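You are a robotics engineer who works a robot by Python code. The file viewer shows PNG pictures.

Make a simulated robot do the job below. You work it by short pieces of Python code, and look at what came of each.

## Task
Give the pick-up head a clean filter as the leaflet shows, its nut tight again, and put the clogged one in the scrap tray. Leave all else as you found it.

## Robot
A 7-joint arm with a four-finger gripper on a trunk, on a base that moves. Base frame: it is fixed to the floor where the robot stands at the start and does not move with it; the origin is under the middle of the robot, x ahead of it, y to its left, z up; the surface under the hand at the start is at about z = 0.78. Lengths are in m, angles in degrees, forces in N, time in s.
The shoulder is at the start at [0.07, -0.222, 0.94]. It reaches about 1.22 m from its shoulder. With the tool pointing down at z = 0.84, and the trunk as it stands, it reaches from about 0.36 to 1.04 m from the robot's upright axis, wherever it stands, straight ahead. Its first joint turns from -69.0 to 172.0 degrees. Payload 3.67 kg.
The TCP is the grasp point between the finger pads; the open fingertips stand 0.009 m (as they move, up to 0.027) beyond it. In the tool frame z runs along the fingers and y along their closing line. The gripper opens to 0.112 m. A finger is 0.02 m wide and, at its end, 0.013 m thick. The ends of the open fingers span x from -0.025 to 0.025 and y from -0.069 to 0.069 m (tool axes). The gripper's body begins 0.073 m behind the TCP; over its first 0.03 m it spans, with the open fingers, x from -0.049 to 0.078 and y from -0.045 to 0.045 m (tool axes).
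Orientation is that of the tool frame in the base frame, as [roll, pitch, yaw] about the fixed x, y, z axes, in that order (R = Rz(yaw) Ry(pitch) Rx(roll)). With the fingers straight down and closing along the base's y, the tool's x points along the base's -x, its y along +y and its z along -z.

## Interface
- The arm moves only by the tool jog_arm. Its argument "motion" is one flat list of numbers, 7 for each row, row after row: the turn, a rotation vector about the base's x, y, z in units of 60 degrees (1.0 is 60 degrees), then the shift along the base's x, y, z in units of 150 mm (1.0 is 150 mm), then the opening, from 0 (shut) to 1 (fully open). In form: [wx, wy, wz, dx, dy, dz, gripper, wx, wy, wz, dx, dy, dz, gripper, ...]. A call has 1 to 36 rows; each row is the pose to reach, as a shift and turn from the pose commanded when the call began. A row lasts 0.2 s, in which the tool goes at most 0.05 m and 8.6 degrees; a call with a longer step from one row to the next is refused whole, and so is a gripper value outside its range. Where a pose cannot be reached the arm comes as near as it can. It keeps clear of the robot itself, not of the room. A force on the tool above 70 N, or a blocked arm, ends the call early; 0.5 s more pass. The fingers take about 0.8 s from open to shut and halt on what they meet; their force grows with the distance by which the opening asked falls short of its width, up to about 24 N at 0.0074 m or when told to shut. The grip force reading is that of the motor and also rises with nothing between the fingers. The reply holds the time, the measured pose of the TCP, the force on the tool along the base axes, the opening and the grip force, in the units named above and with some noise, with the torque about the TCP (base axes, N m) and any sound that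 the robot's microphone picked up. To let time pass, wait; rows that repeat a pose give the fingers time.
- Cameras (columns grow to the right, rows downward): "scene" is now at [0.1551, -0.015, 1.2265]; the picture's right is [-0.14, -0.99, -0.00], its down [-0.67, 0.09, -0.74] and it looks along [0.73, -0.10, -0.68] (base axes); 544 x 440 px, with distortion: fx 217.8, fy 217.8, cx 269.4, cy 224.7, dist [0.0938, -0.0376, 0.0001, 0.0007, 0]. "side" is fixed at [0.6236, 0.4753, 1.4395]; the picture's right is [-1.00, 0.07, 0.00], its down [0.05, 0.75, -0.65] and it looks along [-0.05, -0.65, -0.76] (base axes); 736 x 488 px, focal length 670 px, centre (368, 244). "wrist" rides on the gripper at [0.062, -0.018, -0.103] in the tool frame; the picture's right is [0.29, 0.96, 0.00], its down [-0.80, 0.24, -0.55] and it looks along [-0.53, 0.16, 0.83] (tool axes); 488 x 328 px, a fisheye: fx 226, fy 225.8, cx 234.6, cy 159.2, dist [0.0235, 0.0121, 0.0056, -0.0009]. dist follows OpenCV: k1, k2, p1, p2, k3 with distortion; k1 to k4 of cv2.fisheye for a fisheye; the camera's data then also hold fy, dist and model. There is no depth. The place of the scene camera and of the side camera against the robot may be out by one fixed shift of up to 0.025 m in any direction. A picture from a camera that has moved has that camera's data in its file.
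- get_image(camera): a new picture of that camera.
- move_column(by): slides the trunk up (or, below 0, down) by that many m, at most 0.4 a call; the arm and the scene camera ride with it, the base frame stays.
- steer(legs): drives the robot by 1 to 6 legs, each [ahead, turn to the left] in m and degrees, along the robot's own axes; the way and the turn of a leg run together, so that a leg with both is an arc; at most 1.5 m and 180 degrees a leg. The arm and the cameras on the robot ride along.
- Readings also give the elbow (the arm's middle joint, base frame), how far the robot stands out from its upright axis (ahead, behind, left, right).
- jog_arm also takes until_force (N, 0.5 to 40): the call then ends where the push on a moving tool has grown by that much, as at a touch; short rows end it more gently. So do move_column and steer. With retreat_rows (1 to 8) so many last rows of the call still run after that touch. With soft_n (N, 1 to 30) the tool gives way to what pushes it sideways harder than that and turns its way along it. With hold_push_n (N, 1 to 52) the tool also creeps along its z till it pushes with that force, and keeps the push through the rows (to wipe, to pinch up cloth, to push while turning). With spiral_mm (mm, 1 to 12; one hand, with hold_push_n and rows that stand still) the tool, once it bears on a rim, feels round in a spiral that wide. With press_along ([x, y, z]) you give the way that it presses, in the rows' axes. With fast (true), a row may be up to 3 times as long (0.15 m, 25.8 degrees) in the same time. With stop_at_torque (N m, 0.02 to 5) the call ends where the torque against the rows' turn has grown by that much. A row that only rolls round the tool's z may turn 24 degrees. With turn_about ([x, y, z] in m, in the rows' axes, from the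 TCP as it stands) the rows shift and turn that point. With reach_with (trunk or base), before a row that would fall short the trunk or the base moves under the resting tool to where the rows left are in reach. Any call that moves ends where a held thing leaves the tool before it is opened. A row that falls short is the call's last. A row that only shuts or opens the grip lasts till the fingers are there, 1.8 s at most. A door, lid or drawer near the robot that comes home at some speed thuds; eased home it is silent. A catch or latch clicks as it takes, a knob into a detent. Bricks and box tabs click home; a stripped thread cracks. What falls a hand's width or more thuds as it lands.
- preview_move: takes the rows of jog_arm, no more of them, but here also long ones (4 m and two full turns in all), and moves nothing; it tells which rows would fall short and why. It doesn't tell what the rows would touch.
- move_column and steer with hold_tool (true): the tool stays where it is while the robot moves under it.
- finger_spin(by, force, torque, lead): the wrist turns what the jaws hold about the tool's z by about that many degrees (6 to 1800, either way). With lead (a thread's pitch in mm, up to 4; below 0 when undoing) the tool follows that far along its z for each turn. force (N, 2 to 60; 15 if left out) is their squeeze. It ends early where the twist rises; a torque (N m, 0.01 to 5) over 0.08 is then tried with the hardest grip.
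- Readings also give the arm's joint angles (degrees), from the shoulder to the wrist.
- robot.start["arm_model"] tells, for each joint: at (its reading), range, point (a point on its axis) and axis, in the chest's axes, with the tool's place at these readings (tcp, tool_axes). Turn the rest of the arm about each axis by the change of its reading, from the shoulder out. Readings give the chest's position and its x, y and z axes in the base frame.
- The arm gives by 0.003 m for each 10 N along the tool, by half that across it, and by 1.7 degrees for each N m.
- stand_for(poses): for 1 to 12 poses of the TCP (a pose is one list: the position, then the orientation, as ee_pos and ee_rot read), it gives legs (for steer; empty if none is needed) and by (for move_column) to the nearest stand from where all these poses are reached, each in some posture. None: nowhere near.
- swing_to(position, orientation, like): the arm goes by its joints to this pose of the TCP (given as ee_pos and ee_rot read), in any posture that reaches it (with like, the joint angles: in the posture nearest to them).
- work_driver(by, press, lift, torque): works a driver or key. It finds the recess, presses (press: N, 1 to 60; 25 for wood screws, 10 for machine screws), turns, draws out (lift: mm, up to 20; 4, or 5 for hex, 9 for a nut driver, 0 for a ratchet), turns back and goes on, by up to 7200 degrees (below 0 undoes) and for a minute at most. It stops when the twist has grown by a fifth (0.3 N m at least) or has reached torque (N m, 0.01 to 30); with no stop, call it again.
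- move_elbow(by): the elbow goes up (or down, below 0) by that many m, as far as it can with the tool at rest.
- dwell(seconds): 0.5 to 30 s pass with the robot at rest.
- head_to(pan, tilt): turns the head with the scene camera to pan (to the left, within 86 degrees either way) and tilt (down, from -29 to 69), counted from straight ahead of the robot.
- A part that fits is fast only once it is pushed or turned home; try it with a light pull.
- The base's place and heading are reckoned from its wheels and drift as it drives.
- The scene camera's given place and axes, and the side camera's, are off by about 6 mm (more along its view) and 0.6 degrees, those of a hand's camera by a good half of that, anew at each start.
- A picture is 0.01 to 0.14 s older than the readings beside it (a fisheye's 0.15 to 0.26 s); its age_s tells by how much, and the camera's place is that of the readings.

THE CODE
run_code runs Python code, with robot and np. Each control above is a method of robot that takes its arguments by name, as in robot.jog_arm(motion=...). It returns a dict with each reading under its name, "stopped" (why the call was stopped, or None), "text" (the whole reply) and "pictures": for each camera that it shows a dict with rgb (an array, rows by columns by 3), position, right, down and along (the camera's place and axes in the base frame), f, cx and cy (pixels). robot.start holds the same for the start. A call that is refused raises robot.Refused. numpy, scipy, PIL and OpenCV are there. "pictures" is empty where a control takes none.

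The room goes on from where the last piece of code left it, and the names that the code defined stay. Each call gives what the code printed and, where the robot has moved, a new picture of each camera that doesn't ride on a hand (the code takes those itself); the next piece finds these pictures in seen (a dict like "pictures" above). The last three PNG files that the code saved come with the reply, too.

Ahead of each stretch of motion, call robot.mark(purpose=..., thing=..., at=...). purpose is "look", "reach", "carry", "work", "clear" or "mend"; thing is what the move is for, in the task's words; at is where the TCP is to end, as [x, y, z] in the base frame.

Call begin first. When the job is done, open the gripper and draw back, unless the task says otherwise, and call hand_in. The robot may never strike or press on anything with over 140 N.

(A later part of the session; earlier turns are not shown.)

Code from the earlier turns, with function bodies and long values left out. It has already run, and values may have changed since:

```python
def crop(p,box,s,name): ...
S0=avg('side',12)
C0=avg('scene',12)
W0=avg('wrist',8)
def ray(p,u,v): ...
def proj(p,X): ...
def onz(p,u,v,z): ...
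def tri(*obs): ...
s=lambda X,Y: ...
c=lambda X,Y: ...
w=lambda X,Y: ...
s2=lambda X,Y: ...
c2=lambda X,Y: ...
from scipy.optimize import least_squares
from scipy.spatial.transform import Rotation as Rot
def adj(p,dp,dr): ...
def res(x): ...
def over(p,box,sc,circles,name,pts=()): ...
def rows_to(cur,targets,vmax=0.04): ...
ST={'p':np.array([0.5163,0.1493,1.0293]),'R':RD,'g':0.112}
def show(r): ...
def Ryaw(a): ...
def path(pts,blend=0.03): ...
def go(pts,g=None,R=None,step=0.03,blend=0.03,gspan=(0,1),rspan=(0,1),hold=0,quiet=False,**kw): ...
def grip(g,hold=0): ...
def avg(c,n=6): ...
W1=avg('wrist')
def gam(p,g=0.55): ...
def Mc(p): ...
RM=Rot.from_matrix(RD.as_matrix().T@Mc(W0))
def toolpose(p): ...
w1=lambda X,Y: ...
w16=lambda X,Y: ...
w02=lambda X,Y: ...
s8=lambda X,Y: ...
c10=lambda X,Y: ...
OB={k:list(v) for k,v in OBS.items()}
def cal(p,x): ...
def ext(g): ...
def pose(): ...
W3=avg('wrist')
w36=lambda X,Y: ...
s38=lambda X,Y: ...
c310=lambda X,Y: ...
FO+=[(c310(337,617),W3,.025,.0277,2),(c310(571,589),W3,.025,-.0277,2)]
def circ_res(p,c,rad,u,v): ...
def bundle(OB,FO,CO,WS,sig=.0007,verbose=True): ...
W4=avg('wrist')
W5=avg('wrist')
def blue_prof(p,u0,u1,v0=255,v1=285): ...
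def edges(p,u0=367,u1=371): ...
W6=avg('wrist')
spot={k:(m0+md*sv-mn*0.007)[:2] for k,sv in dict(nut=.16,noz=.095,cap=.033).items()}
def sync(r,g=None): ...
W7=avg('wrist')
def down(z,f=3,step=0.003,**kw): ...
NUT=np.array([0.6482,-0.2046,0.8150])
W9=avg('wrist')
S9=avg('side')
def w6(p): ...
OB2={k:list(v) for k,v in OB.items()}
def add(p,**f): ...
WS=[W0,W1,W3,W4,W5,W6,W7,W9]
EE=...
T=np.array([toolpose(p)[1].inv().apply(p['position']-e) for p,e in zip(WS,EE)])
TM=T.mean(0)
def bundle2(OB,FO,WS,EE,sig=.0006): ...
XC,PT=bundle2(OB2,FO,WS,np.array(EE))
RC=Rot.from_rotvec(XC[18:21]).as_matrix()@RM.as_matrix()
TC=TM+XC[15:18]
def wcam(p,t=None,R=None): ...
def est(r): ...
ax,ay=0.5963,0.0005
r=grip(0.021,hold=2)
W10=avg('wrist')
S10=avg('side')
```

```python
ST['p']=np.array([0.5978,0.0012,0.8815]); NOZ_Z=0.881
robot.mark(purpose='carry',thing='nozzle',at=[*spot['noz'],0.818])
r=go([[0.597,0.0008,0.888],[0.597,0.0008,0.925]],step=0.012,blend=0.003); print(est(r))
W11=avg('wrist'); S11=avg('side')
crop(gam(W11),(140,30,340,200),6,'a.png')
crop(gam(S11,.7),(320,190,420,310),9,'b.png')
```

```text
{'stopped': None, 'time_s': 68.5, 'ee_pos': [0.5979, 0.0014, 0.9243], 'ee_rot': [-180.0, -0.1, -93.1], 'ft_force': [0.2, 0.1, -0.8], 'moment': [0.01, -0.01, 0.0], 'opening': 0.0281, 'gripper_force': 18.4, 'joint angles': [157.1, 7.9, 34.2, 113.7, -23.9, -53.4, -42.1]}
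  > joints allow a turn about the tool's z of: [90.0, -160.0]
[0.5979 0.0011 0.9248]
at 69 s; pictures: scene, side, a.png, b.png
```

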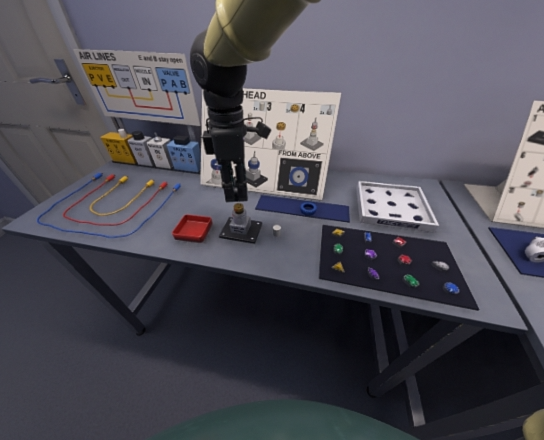

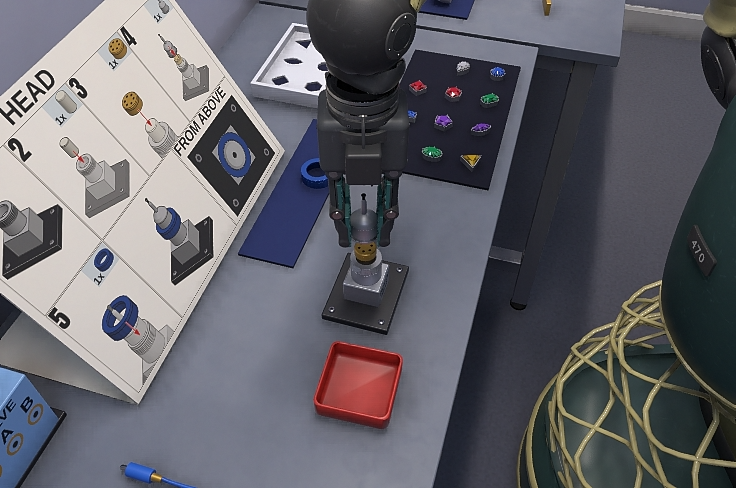

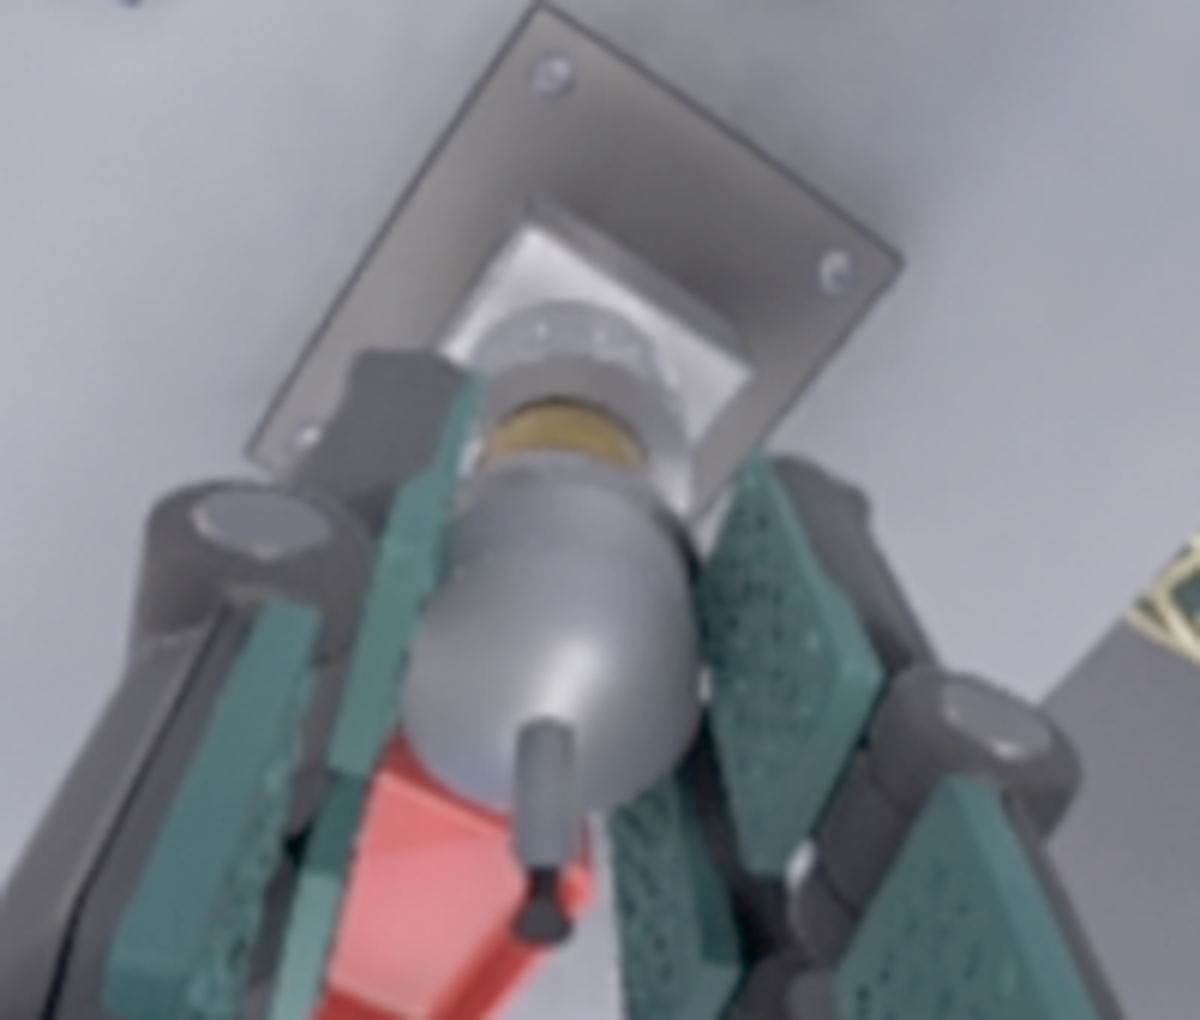

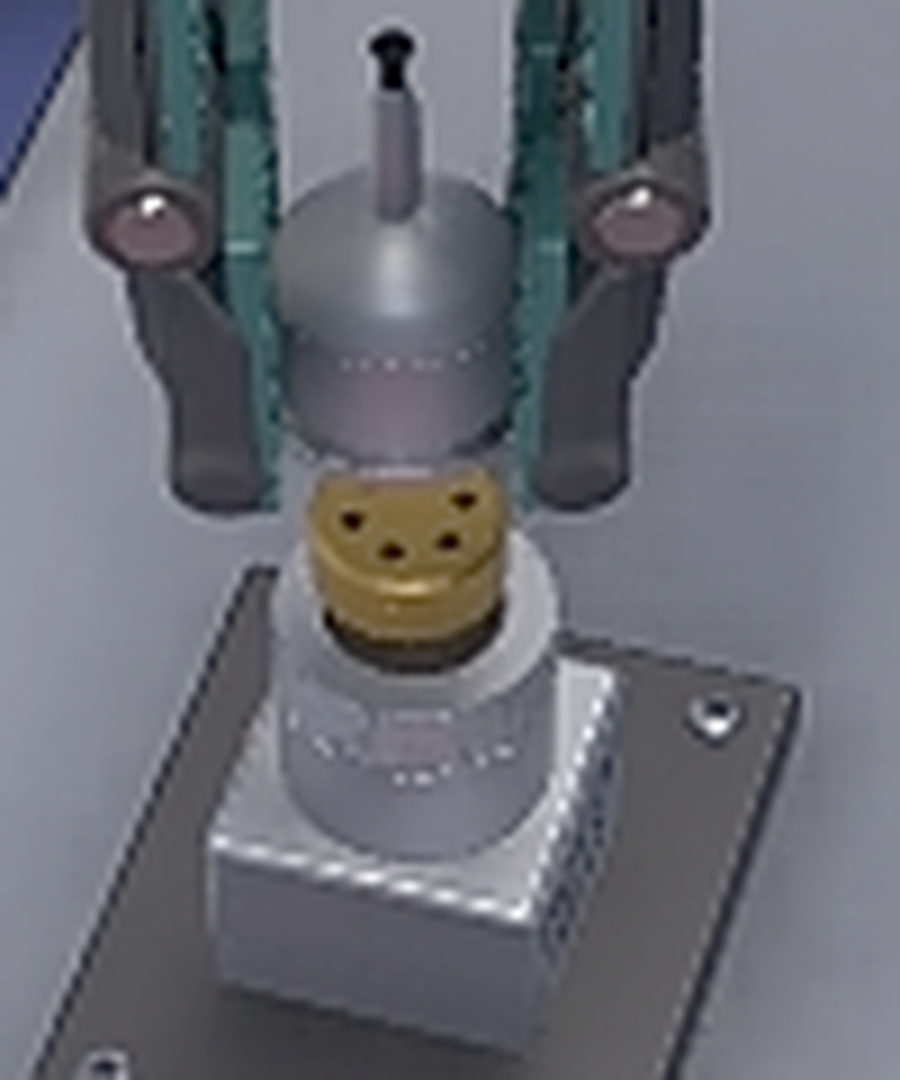

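```python
ST['p']=np.array([0.5977,0.001,0.9247])
r=go([[*spot['noz'],0.905],[*spot['noz'],0.828]],step=0.04,blend=0.04,quiet=True); ST['p'][2]=r['ee_pos'][2]
r=down(0.808,2.5,step=0.002); print(est(r))
W12=avg('wrist'); S12=avg('side'); C12=avg('scene')
crop(gam(W12),(140,50,340,220),6,'a.png')
crop(gam(S12,.7),(250,140,350,240),8,'b.png')
over(cal(gam(S12,.8),XC),(335,212,400,305),12,[(ax,ay,.847,.0172),(ax+.0007,ay,.863,.012),(ax+.0007,ay,.853,.012),(ax,ay,.818,.0172),(ax,ay,.847,.011),(.5681,-.0927,.8061,.01),(.5681,-.0927,.780,.01)],'c.png')
```

```text
{'stopped': "stopped in row 8: the force on the tool changed by as much as was asked; the commanded pose now lies on the row's line, as far along as the tool got", 'time_s': 72.8, 'ee_pos': [0.6759, -0.1416, 0.8168], 'ee_rot': [-180.0, -0.1, -93.1], 'ft_force': [0.1, 0.6, 1.6], 'moment': [0.03, -0.03, -0.01], 'opening': 0.0281, 'gripper_force': 18.3, 'joint angles': [147.9, 14.9, 21.4, 112.5, -33.7, -45.8, -50.5]}
  > joints allow a turn about the tool's z of: [140.0, -140.0]
  > stopped in row 8: the force on the tool changed by as much as was asked; the commanded pose now lies on the row's line, as far along as the tool got
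[ 0.6754 -0.1432  0.8169]
at 73 s; pictures: scene, side, a.png, b.png, c.png
```

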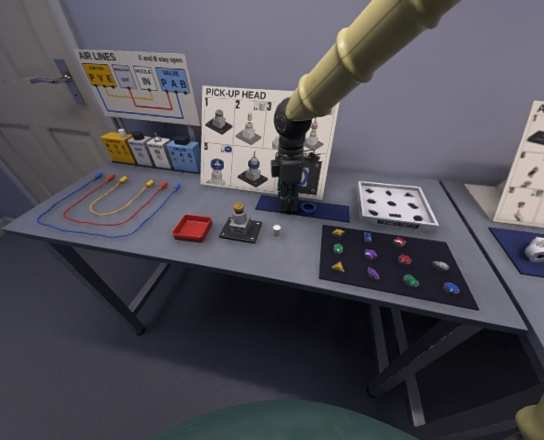

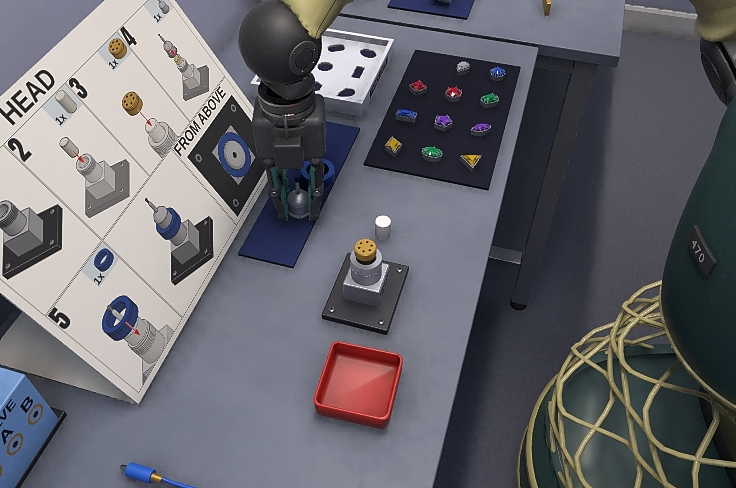

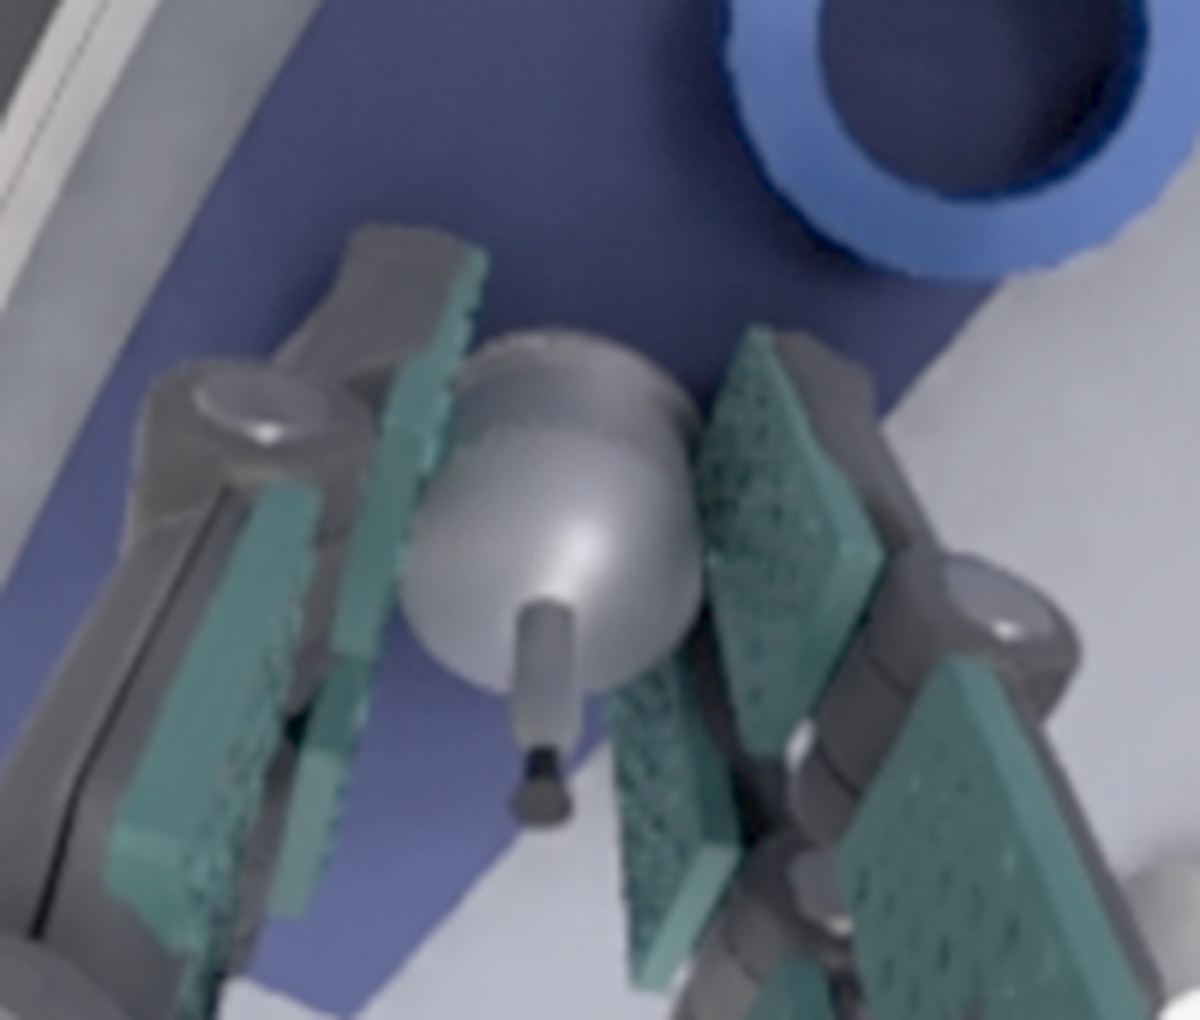

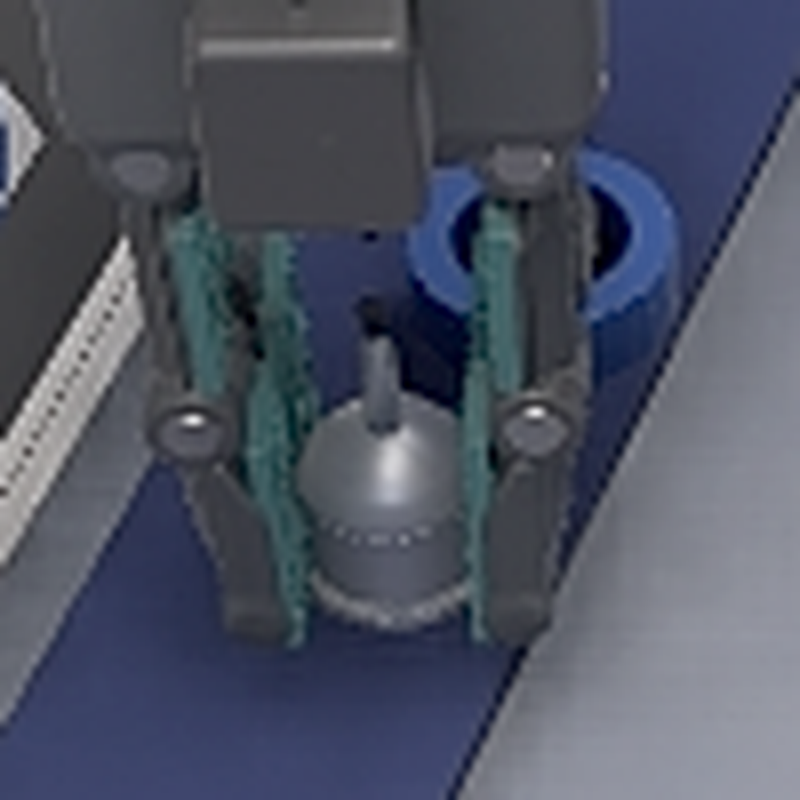

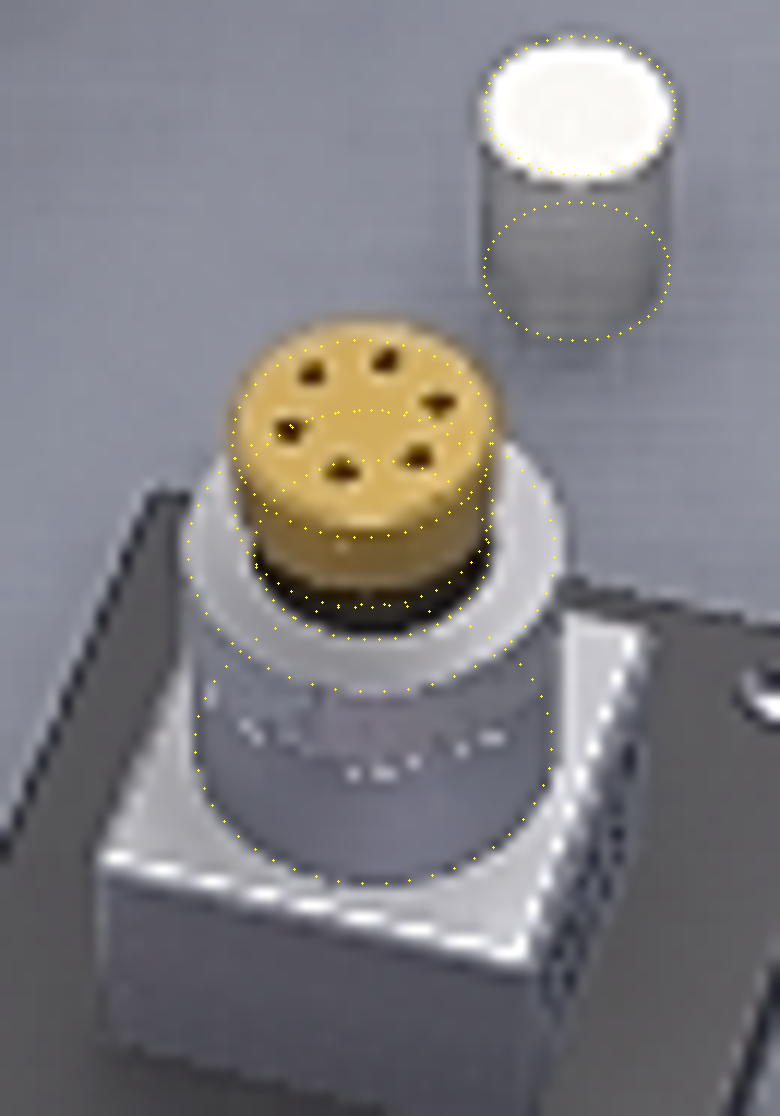

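```python
NOZ=np.array([0.6751,-0.1430,0.817]); ST['p']=NOZ.copy()
robot.mark(purpose='clear',thing='nozzle',at=[*NOZ[:2],0.88])
r=go(ST['p']+[0,0,0.0005],g=0.042,quiet=True)
robot.mark(purpose='reach',thing='brass filter cap',at=[0.5968,0.0005,0.8838])
r=go([[*NOZ[:2],0.905],[0.5968,0.0005,0.925],[0.5968,0.0005,0.8838]],g=0.038,gspan=(0.4,0.7),step=0.04,blend=0.028)
print(est(r))
W13=avg('wrist'); S13=avg('side')
FE=['s_mm','s_pm','c_mm','b_pm','b_mm','b_pp']
over(wcam(gam(W13),est(r)),(140,30,340,200),6,[(ax,ay,.847,.0172),(ax+.0007,ay,.866,.0123)],'a.png',pts=[PT[k] for k in FE])
crop(gam(S13,.7),(320,200,420,320),9,'b.png')
```

```text
{'stopped': None, 'time_s': 75.6, 'ee_pos': [0.5967, 0.0017, 0.8862], 'ee_rot': [179.8, 0.0, -93.1], 'ft_force': [0.0, 0.4, -0.2], 'moment': [0.03, -0.02, 0.01], 'opening': 0.0379, 'gripper_force': 0.1, 'joint angles': [155.3, 6.1, 32.5, 115.6, -23.9, -48.8, -42.2]}
  > joints allow a turn about the tool's z of: [100.0, -160.0]
[0.5963 0.0007 0.8852]
at 76 s; pictures: scene, side, a.png, b.png
```

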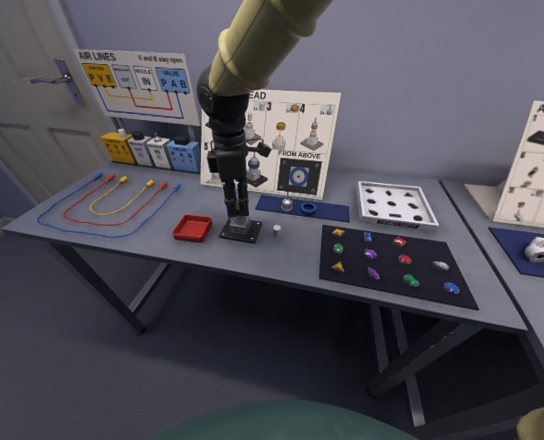

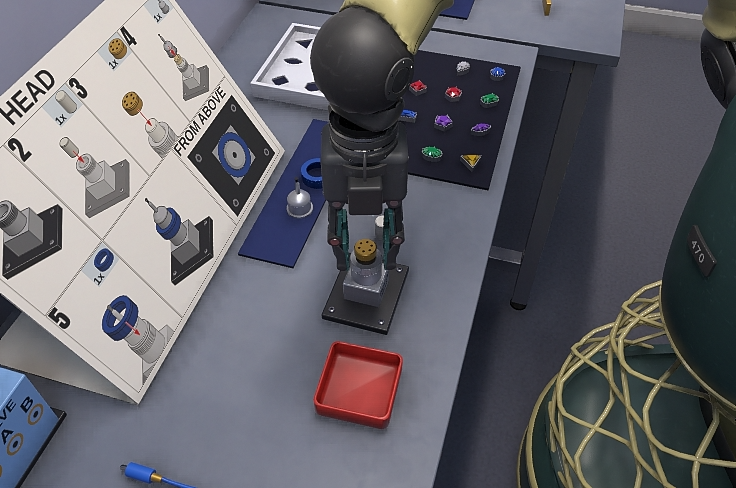

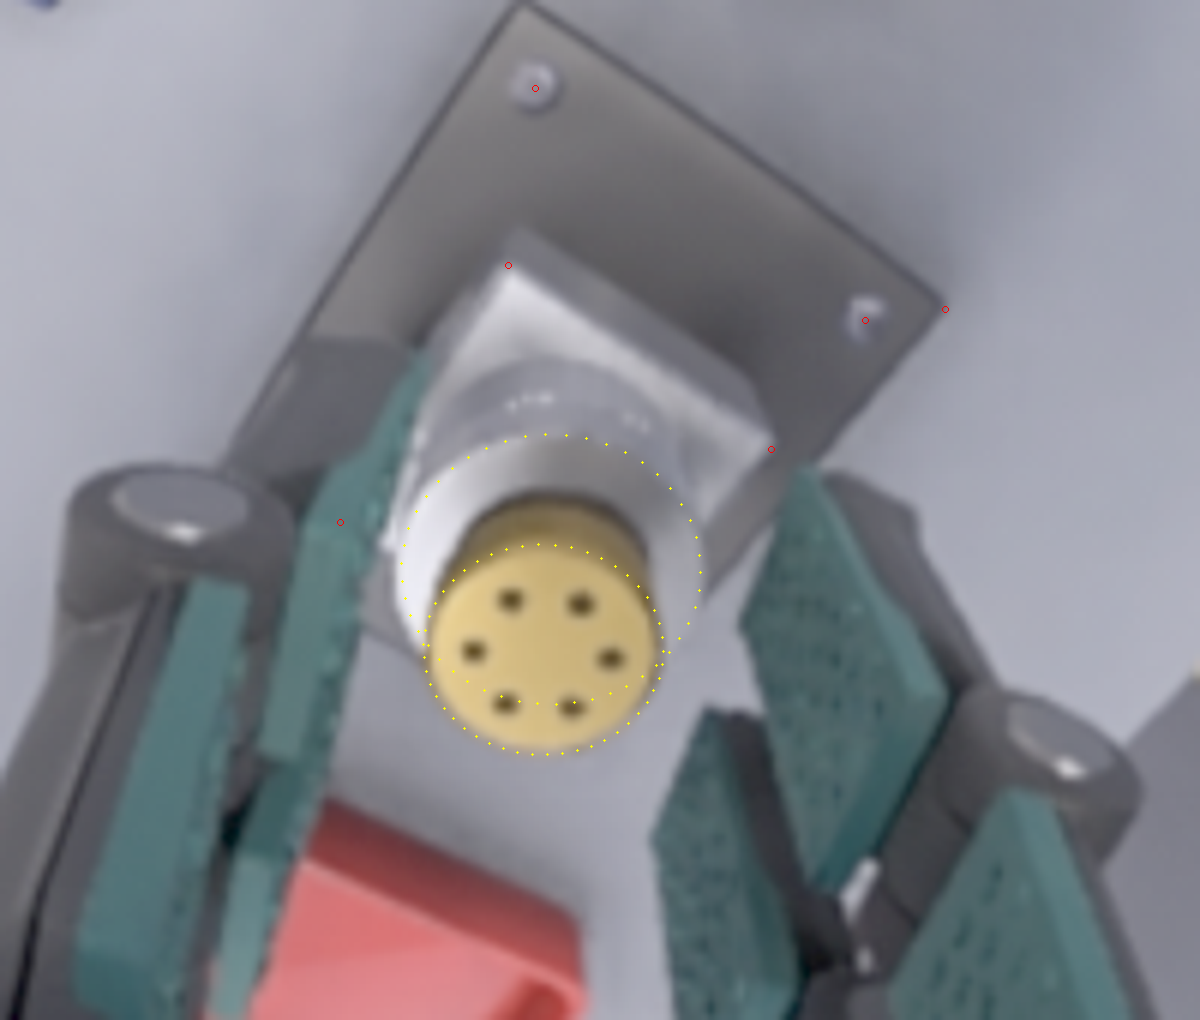

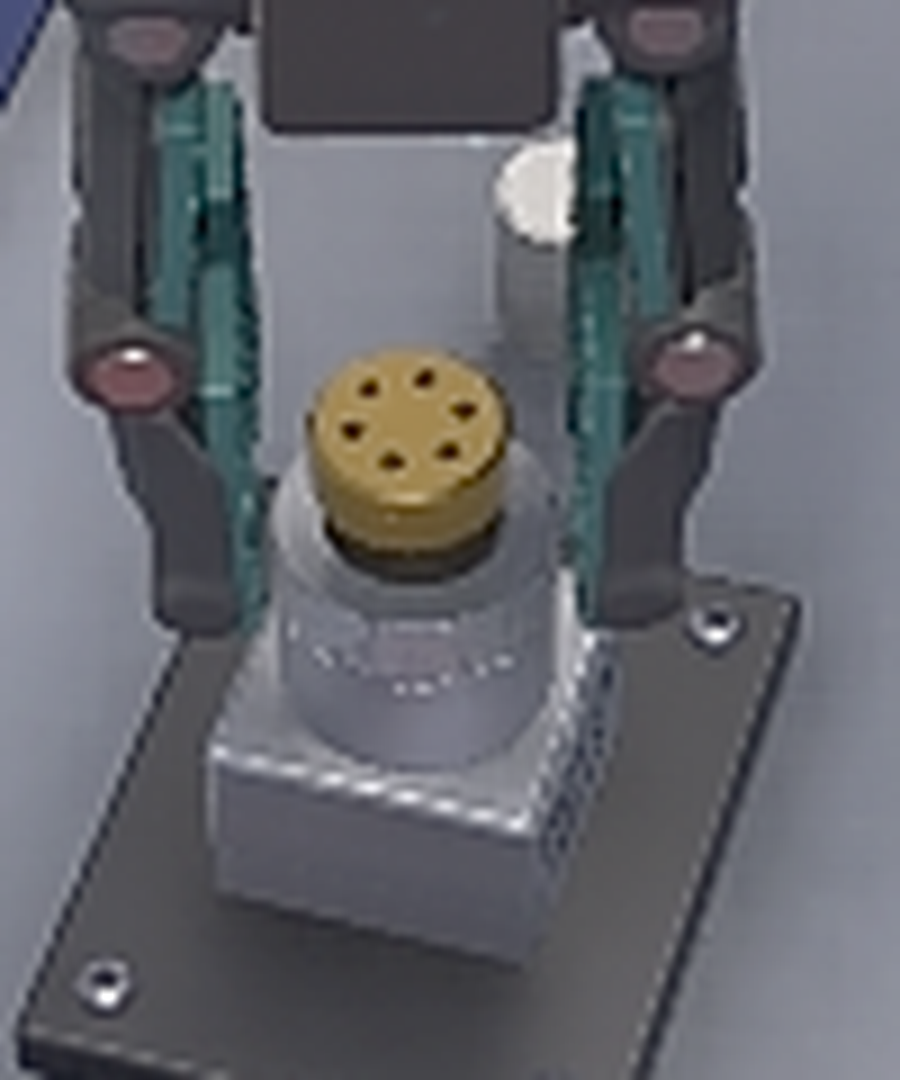

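```python
ST['p']=np.array([0.5963,0.0007,0.885])
r=grip(0.017,hold=2); print(est(r))
W14=avg('wrist',3)
robot.mark(purpose='carry',thing='brass filter cap',at=[*spot['cap'],0.813])
r=go([0.5963,0.0007,0.915],step=0.012); print(est(r))
W15=avg('wrist'); S15=avg('side')
crop(gam(W14),(140,30,340,200),5,'c.png')
over(wcam(gam(W15),est(r)),(140,30,340,200),5,[(ax,ay,.847,.0172)],'a.png',pts=[PT[k] for k in FE])
crop(gam(S15,.7),(320,200,420,320),9,'b.png')
```

```text
{'stopped': None, 'time_s': 76.6, 'ee_pos': [0.5971, 0.0017, 0.8861], 'ee_rot': [179.8, 0.0, -93.1], 'ft_force': [-0.3, 0.6, 0.4], 'moment': [-0.01, 0.02, 0.02], 'opening': 0.0226, 'gripper_force': 14.0, 'joint angles': [155.3, 6.1, 32.5, 115.6, -23.9, -48.8, -42.3]}
  > mean force: [0.04, 0.1, 0.01]
  > joints allow a turn about the tool's z of: [100.0, -160.0]
[0.5966 0.0007 0.8851]
{'stopped': None, 'time_s': 77.8, 'ee_pos': [0.596, 0.0027, 0.9135], 'ee_rot': [179.8, 0.0, -93.1], 'ft_force': [0.5, -0.6, 0.4], 'moment': [-0.01, 0.02, 0.0], 'opening': 0.0226, 'gripper_force': 14.3, 'joint angles': [156.9, 7.0, 33.5, 114.3, -23.0, -52.0, -42.8]}
  > joints allow a turn about the tool's z of: [90.0, -160.0]
[0.5953 0.0022 0.9134]
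at 78 s; pictures: scene, side, c.png, a.png, b.png
```

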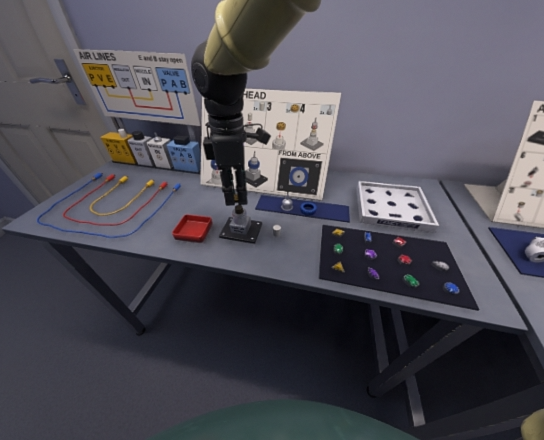

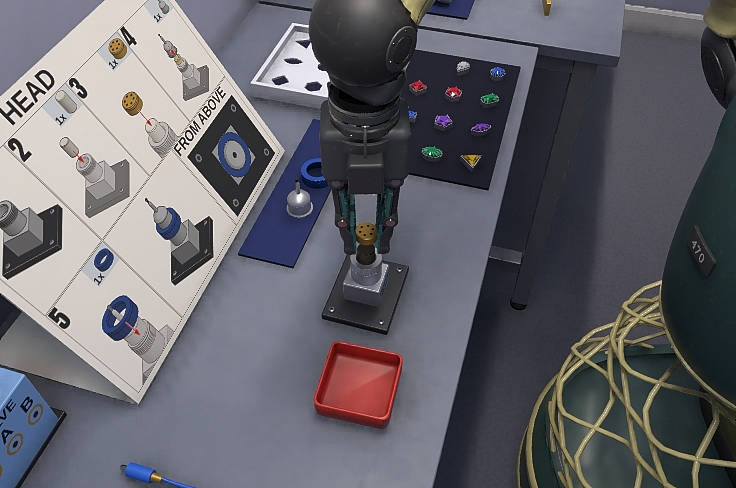

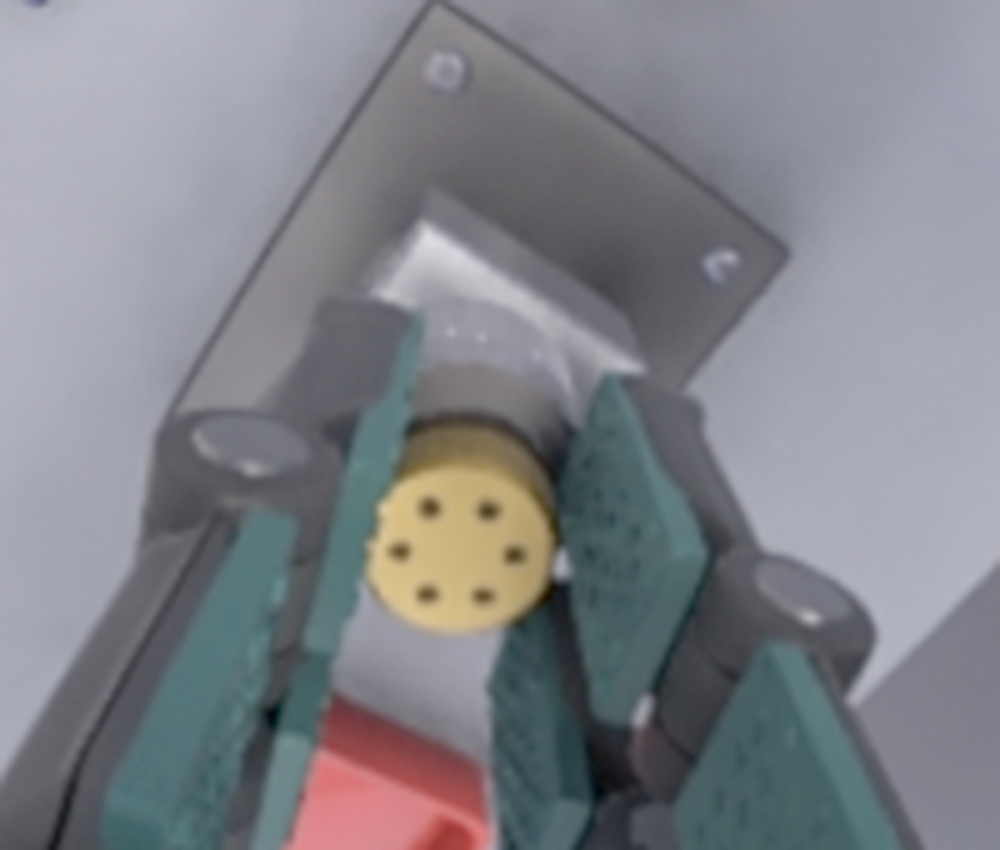

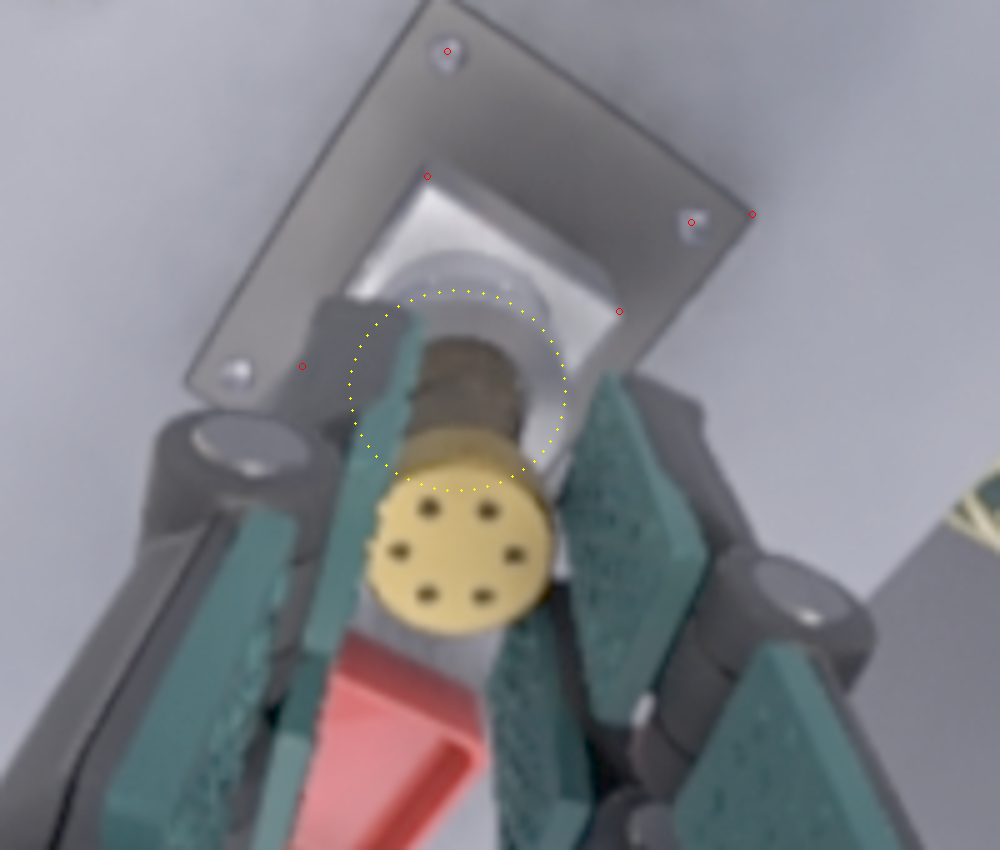

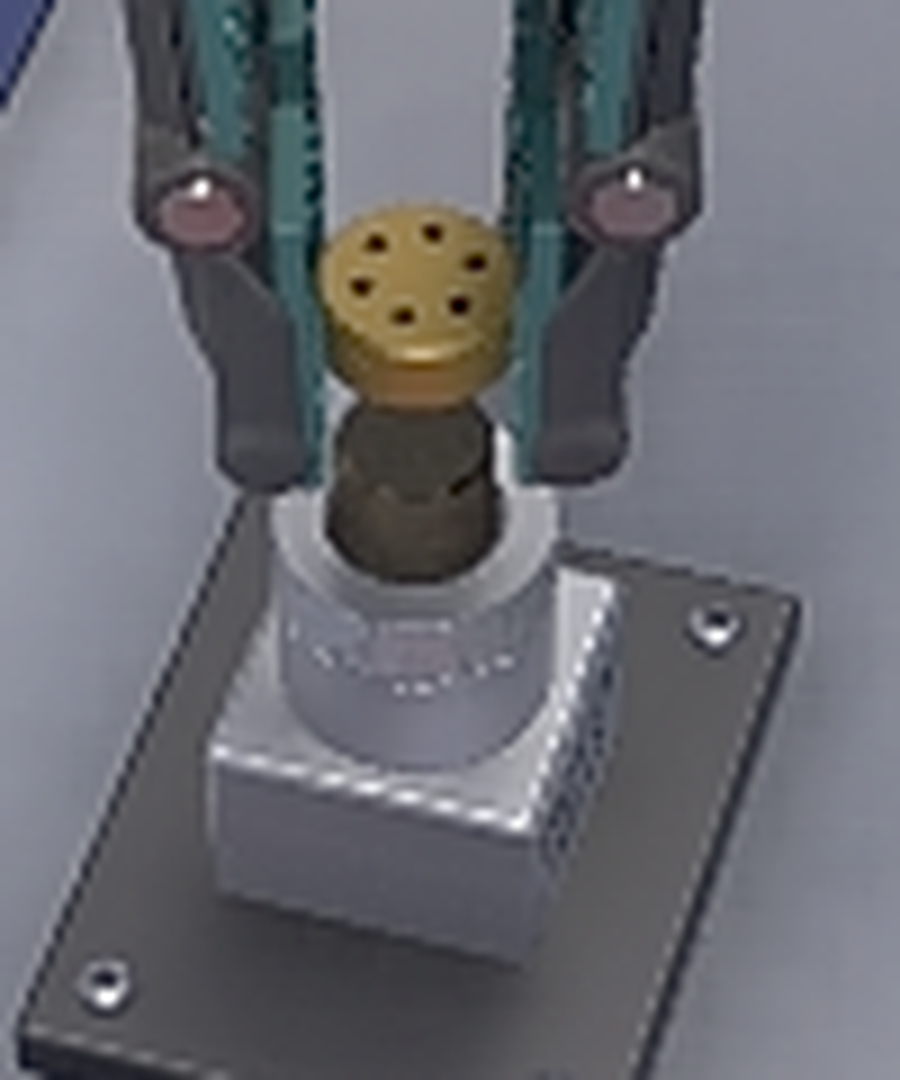

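```python
r=go([[*spot['cap'],0.90],[*spot['cap'],0.823]],step=0.04,blend=0.04,quiet=True); ST['p'][2]=r['ee_pos'][2]
r=down(0.805,2.0,step=0.002); CAP=est(r); print(CAP,ST['p'])
W16=avg('wrist'); S16=avg('side'); C16=avg('scene')
crop(gam(W16),(140,30,340,200),5,'a.png')
crop(gam(S16,.7),(235,160,335,260),8,'b.png')
over(cal(gam(S16,.6),XC),(335,212,400,305),12,[(ax,ay,.847,.0172),(ax,ay,.863,.0098),(.5681,-.0927,.8061,.0098),(.5681,-.0927,.781,.0106)],'c.png')
Sc=cal(S0,XC); tr=np.array([onz(Sc,230+X/4,105+Y/4,.80) for X,Y in [(415,940),(695,998),(635,1270),(332,1205)]]); print(tr,tr.mean(0))
print(tri((Sc,230+625/4,105+1256/4),(cal(C0,XC),165+47/6-.5,185+289/6-.5)))
```

```text
{'stopped': "stopped in row 7: the force on the tool changed by as much as was asked; the commanded pose now lies on the row's line, as far along as the tool got", 'time_s': 81.4, 'ee_pos': [0.6964, -0.0847, 0.8122], 'ee_rot': [-180.0, 0.0, -93.1], 'ft_force': [-0.6, 0.3, 1.8], 'moment': [-0.02, 0.01, -0.01], 'opening': 0.0226, 'gripper_force': 14.3, 'joint angles': [144.9, 10.1, 24.8, 108.0, -30.8, -46.4, -48.9]}
  > joints allow a turn about the tool's z of: [120.0, -150.0]
  > stopped in row 7: the force on the tool changed by as much as was asked; the commanded pose now lies on the row's line, as far along as the tool got
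[ 0.6964 -0.0851  0.8121] [ 0.696  -0.0849  0.8122]
[[0.6374 0.0763 0.8   ]
 [0.5626 0.1004 0.8   ]
 [0.586  0.1781 0.8   ]
 [0.6616 0.1546 0.8   ]] [0.6119 0.1273 0.8   ]
(array([0.5891, 0.1743, 0.8027]), [np.float64(0.0012996205831194078), np.float64(0.0012996205831194603)])
at 81 s; pictures: scene, side, a.png, b.png, c.png
```

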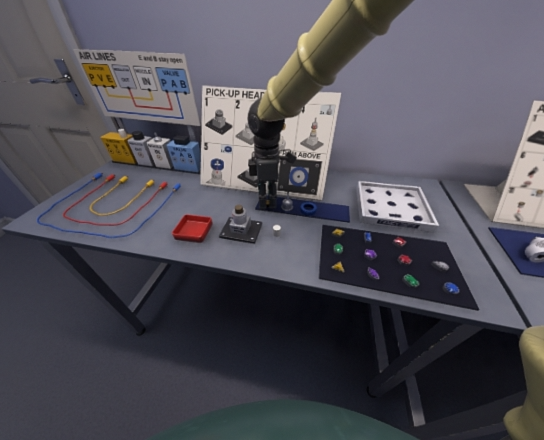

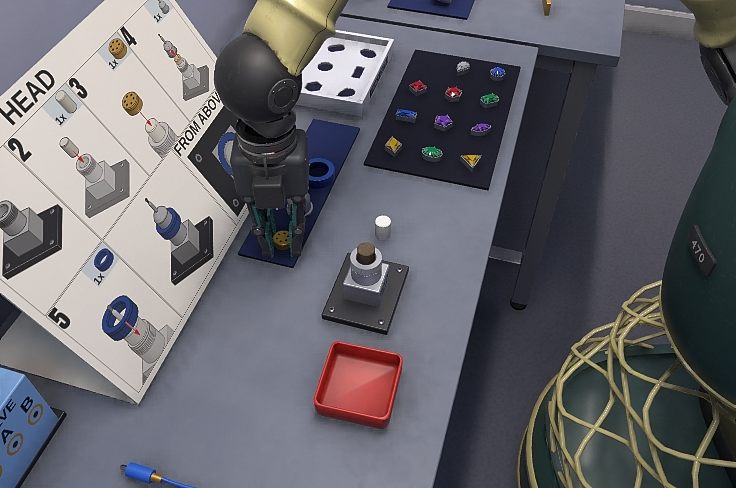

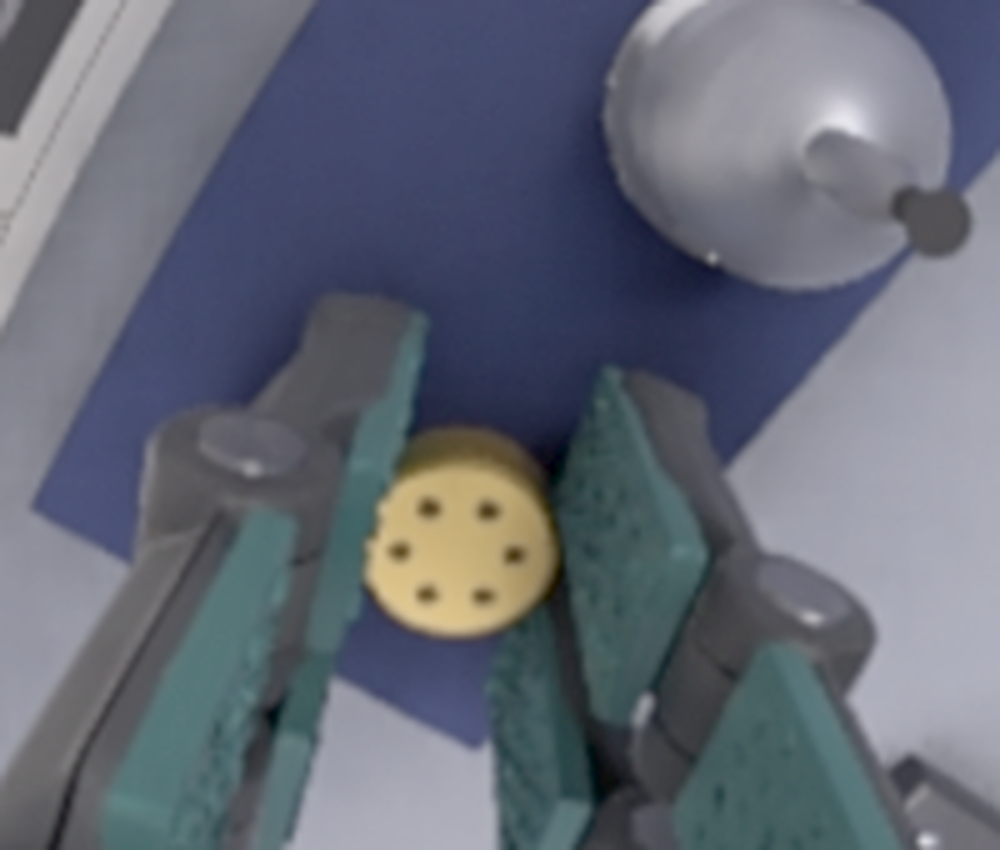

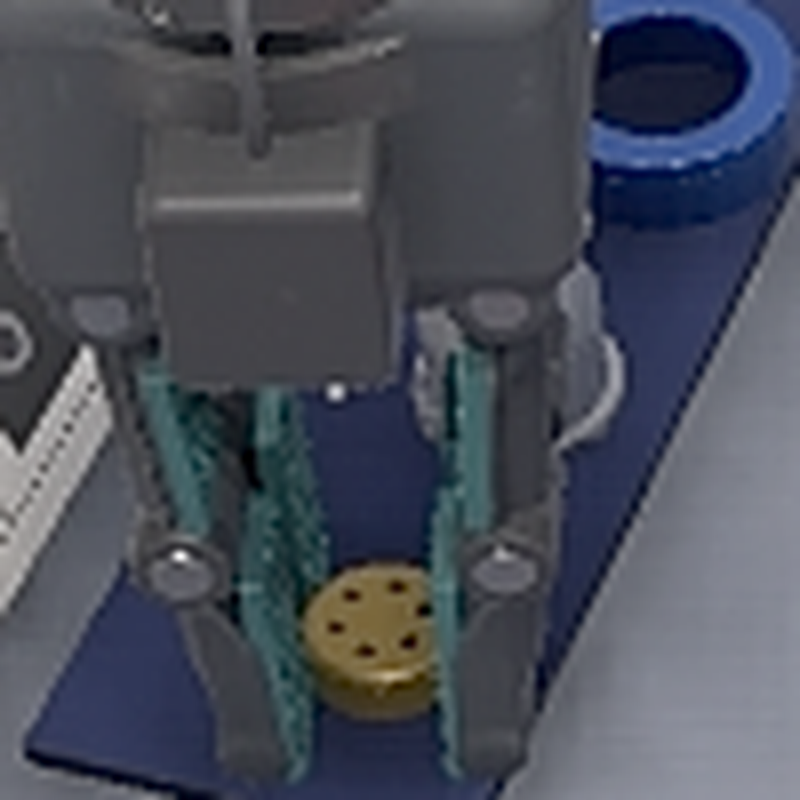

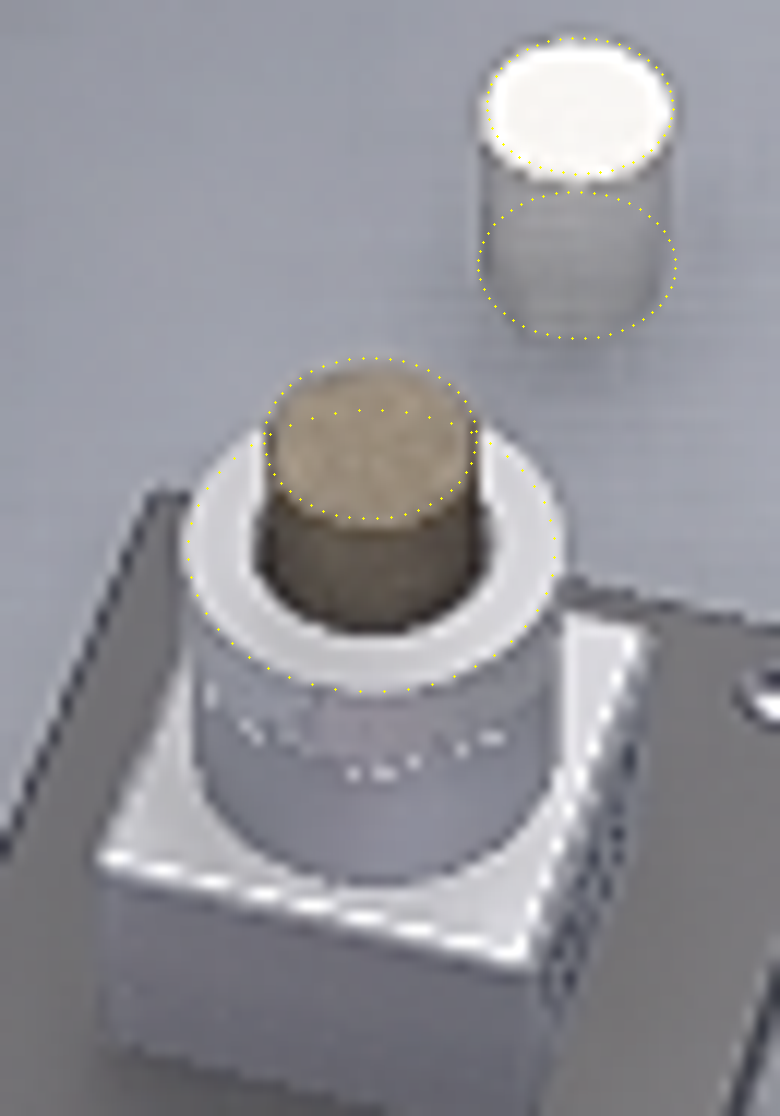

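```python
CAP=np.array([0.6963,-0.085,0.8122]); ST['p']=CAP.copy()
robot.mark(purpose='clear',thing='brass filter cap',at=[*CAP[:2],0.86])
r=go(ST['p']+[0,0,0.0005],g=0.036,quiet=True)
robot.mark(purpose='reach',thing='clogged filter',at=[ax,ay,0.878])
r=go([[*CAP[:2],0.885],[ax,ay,0.92],[ax,ay,0.878]],g=0.034,gspan=(0.4,0.7),step=0.04,blend=0.028)
E17=est(r); print(E17)
W17=avg('wrist'); S17=avg('side')
over(wcam(gam(W17),E17),(140,30,340,200),6,[(ax,ay,.847,.0172),(ax,ay,.862,.01)],'a.png',pts=[PT[k] for k in FE])
crop(gam(S17,.7),(320,200,420,320),9,'b.png')
```

```text
{'stopped': None, 'time_s': 83.9, 'ee_pos': [0.5997, 0.0011, 0.876], 'ee_rot': [-180.0, 0.0, -93.1], 'ft_force': [0.3, 0.0, 0.5], 'moment': [0.01, 0.05, 0.02], 'opening': 0.0356, 'gripper_force': 0.0, 'joint angles': [154.8, 5.8, 32.3, 115.7, -24.3, -47.9, -42.0]}
  > joints allow a turn about the tool's z of: [100.0, -160.0]
[0.5986 0.0014 0.8766]
at 84 s; pictures: scene, side, a.png, b.png
```

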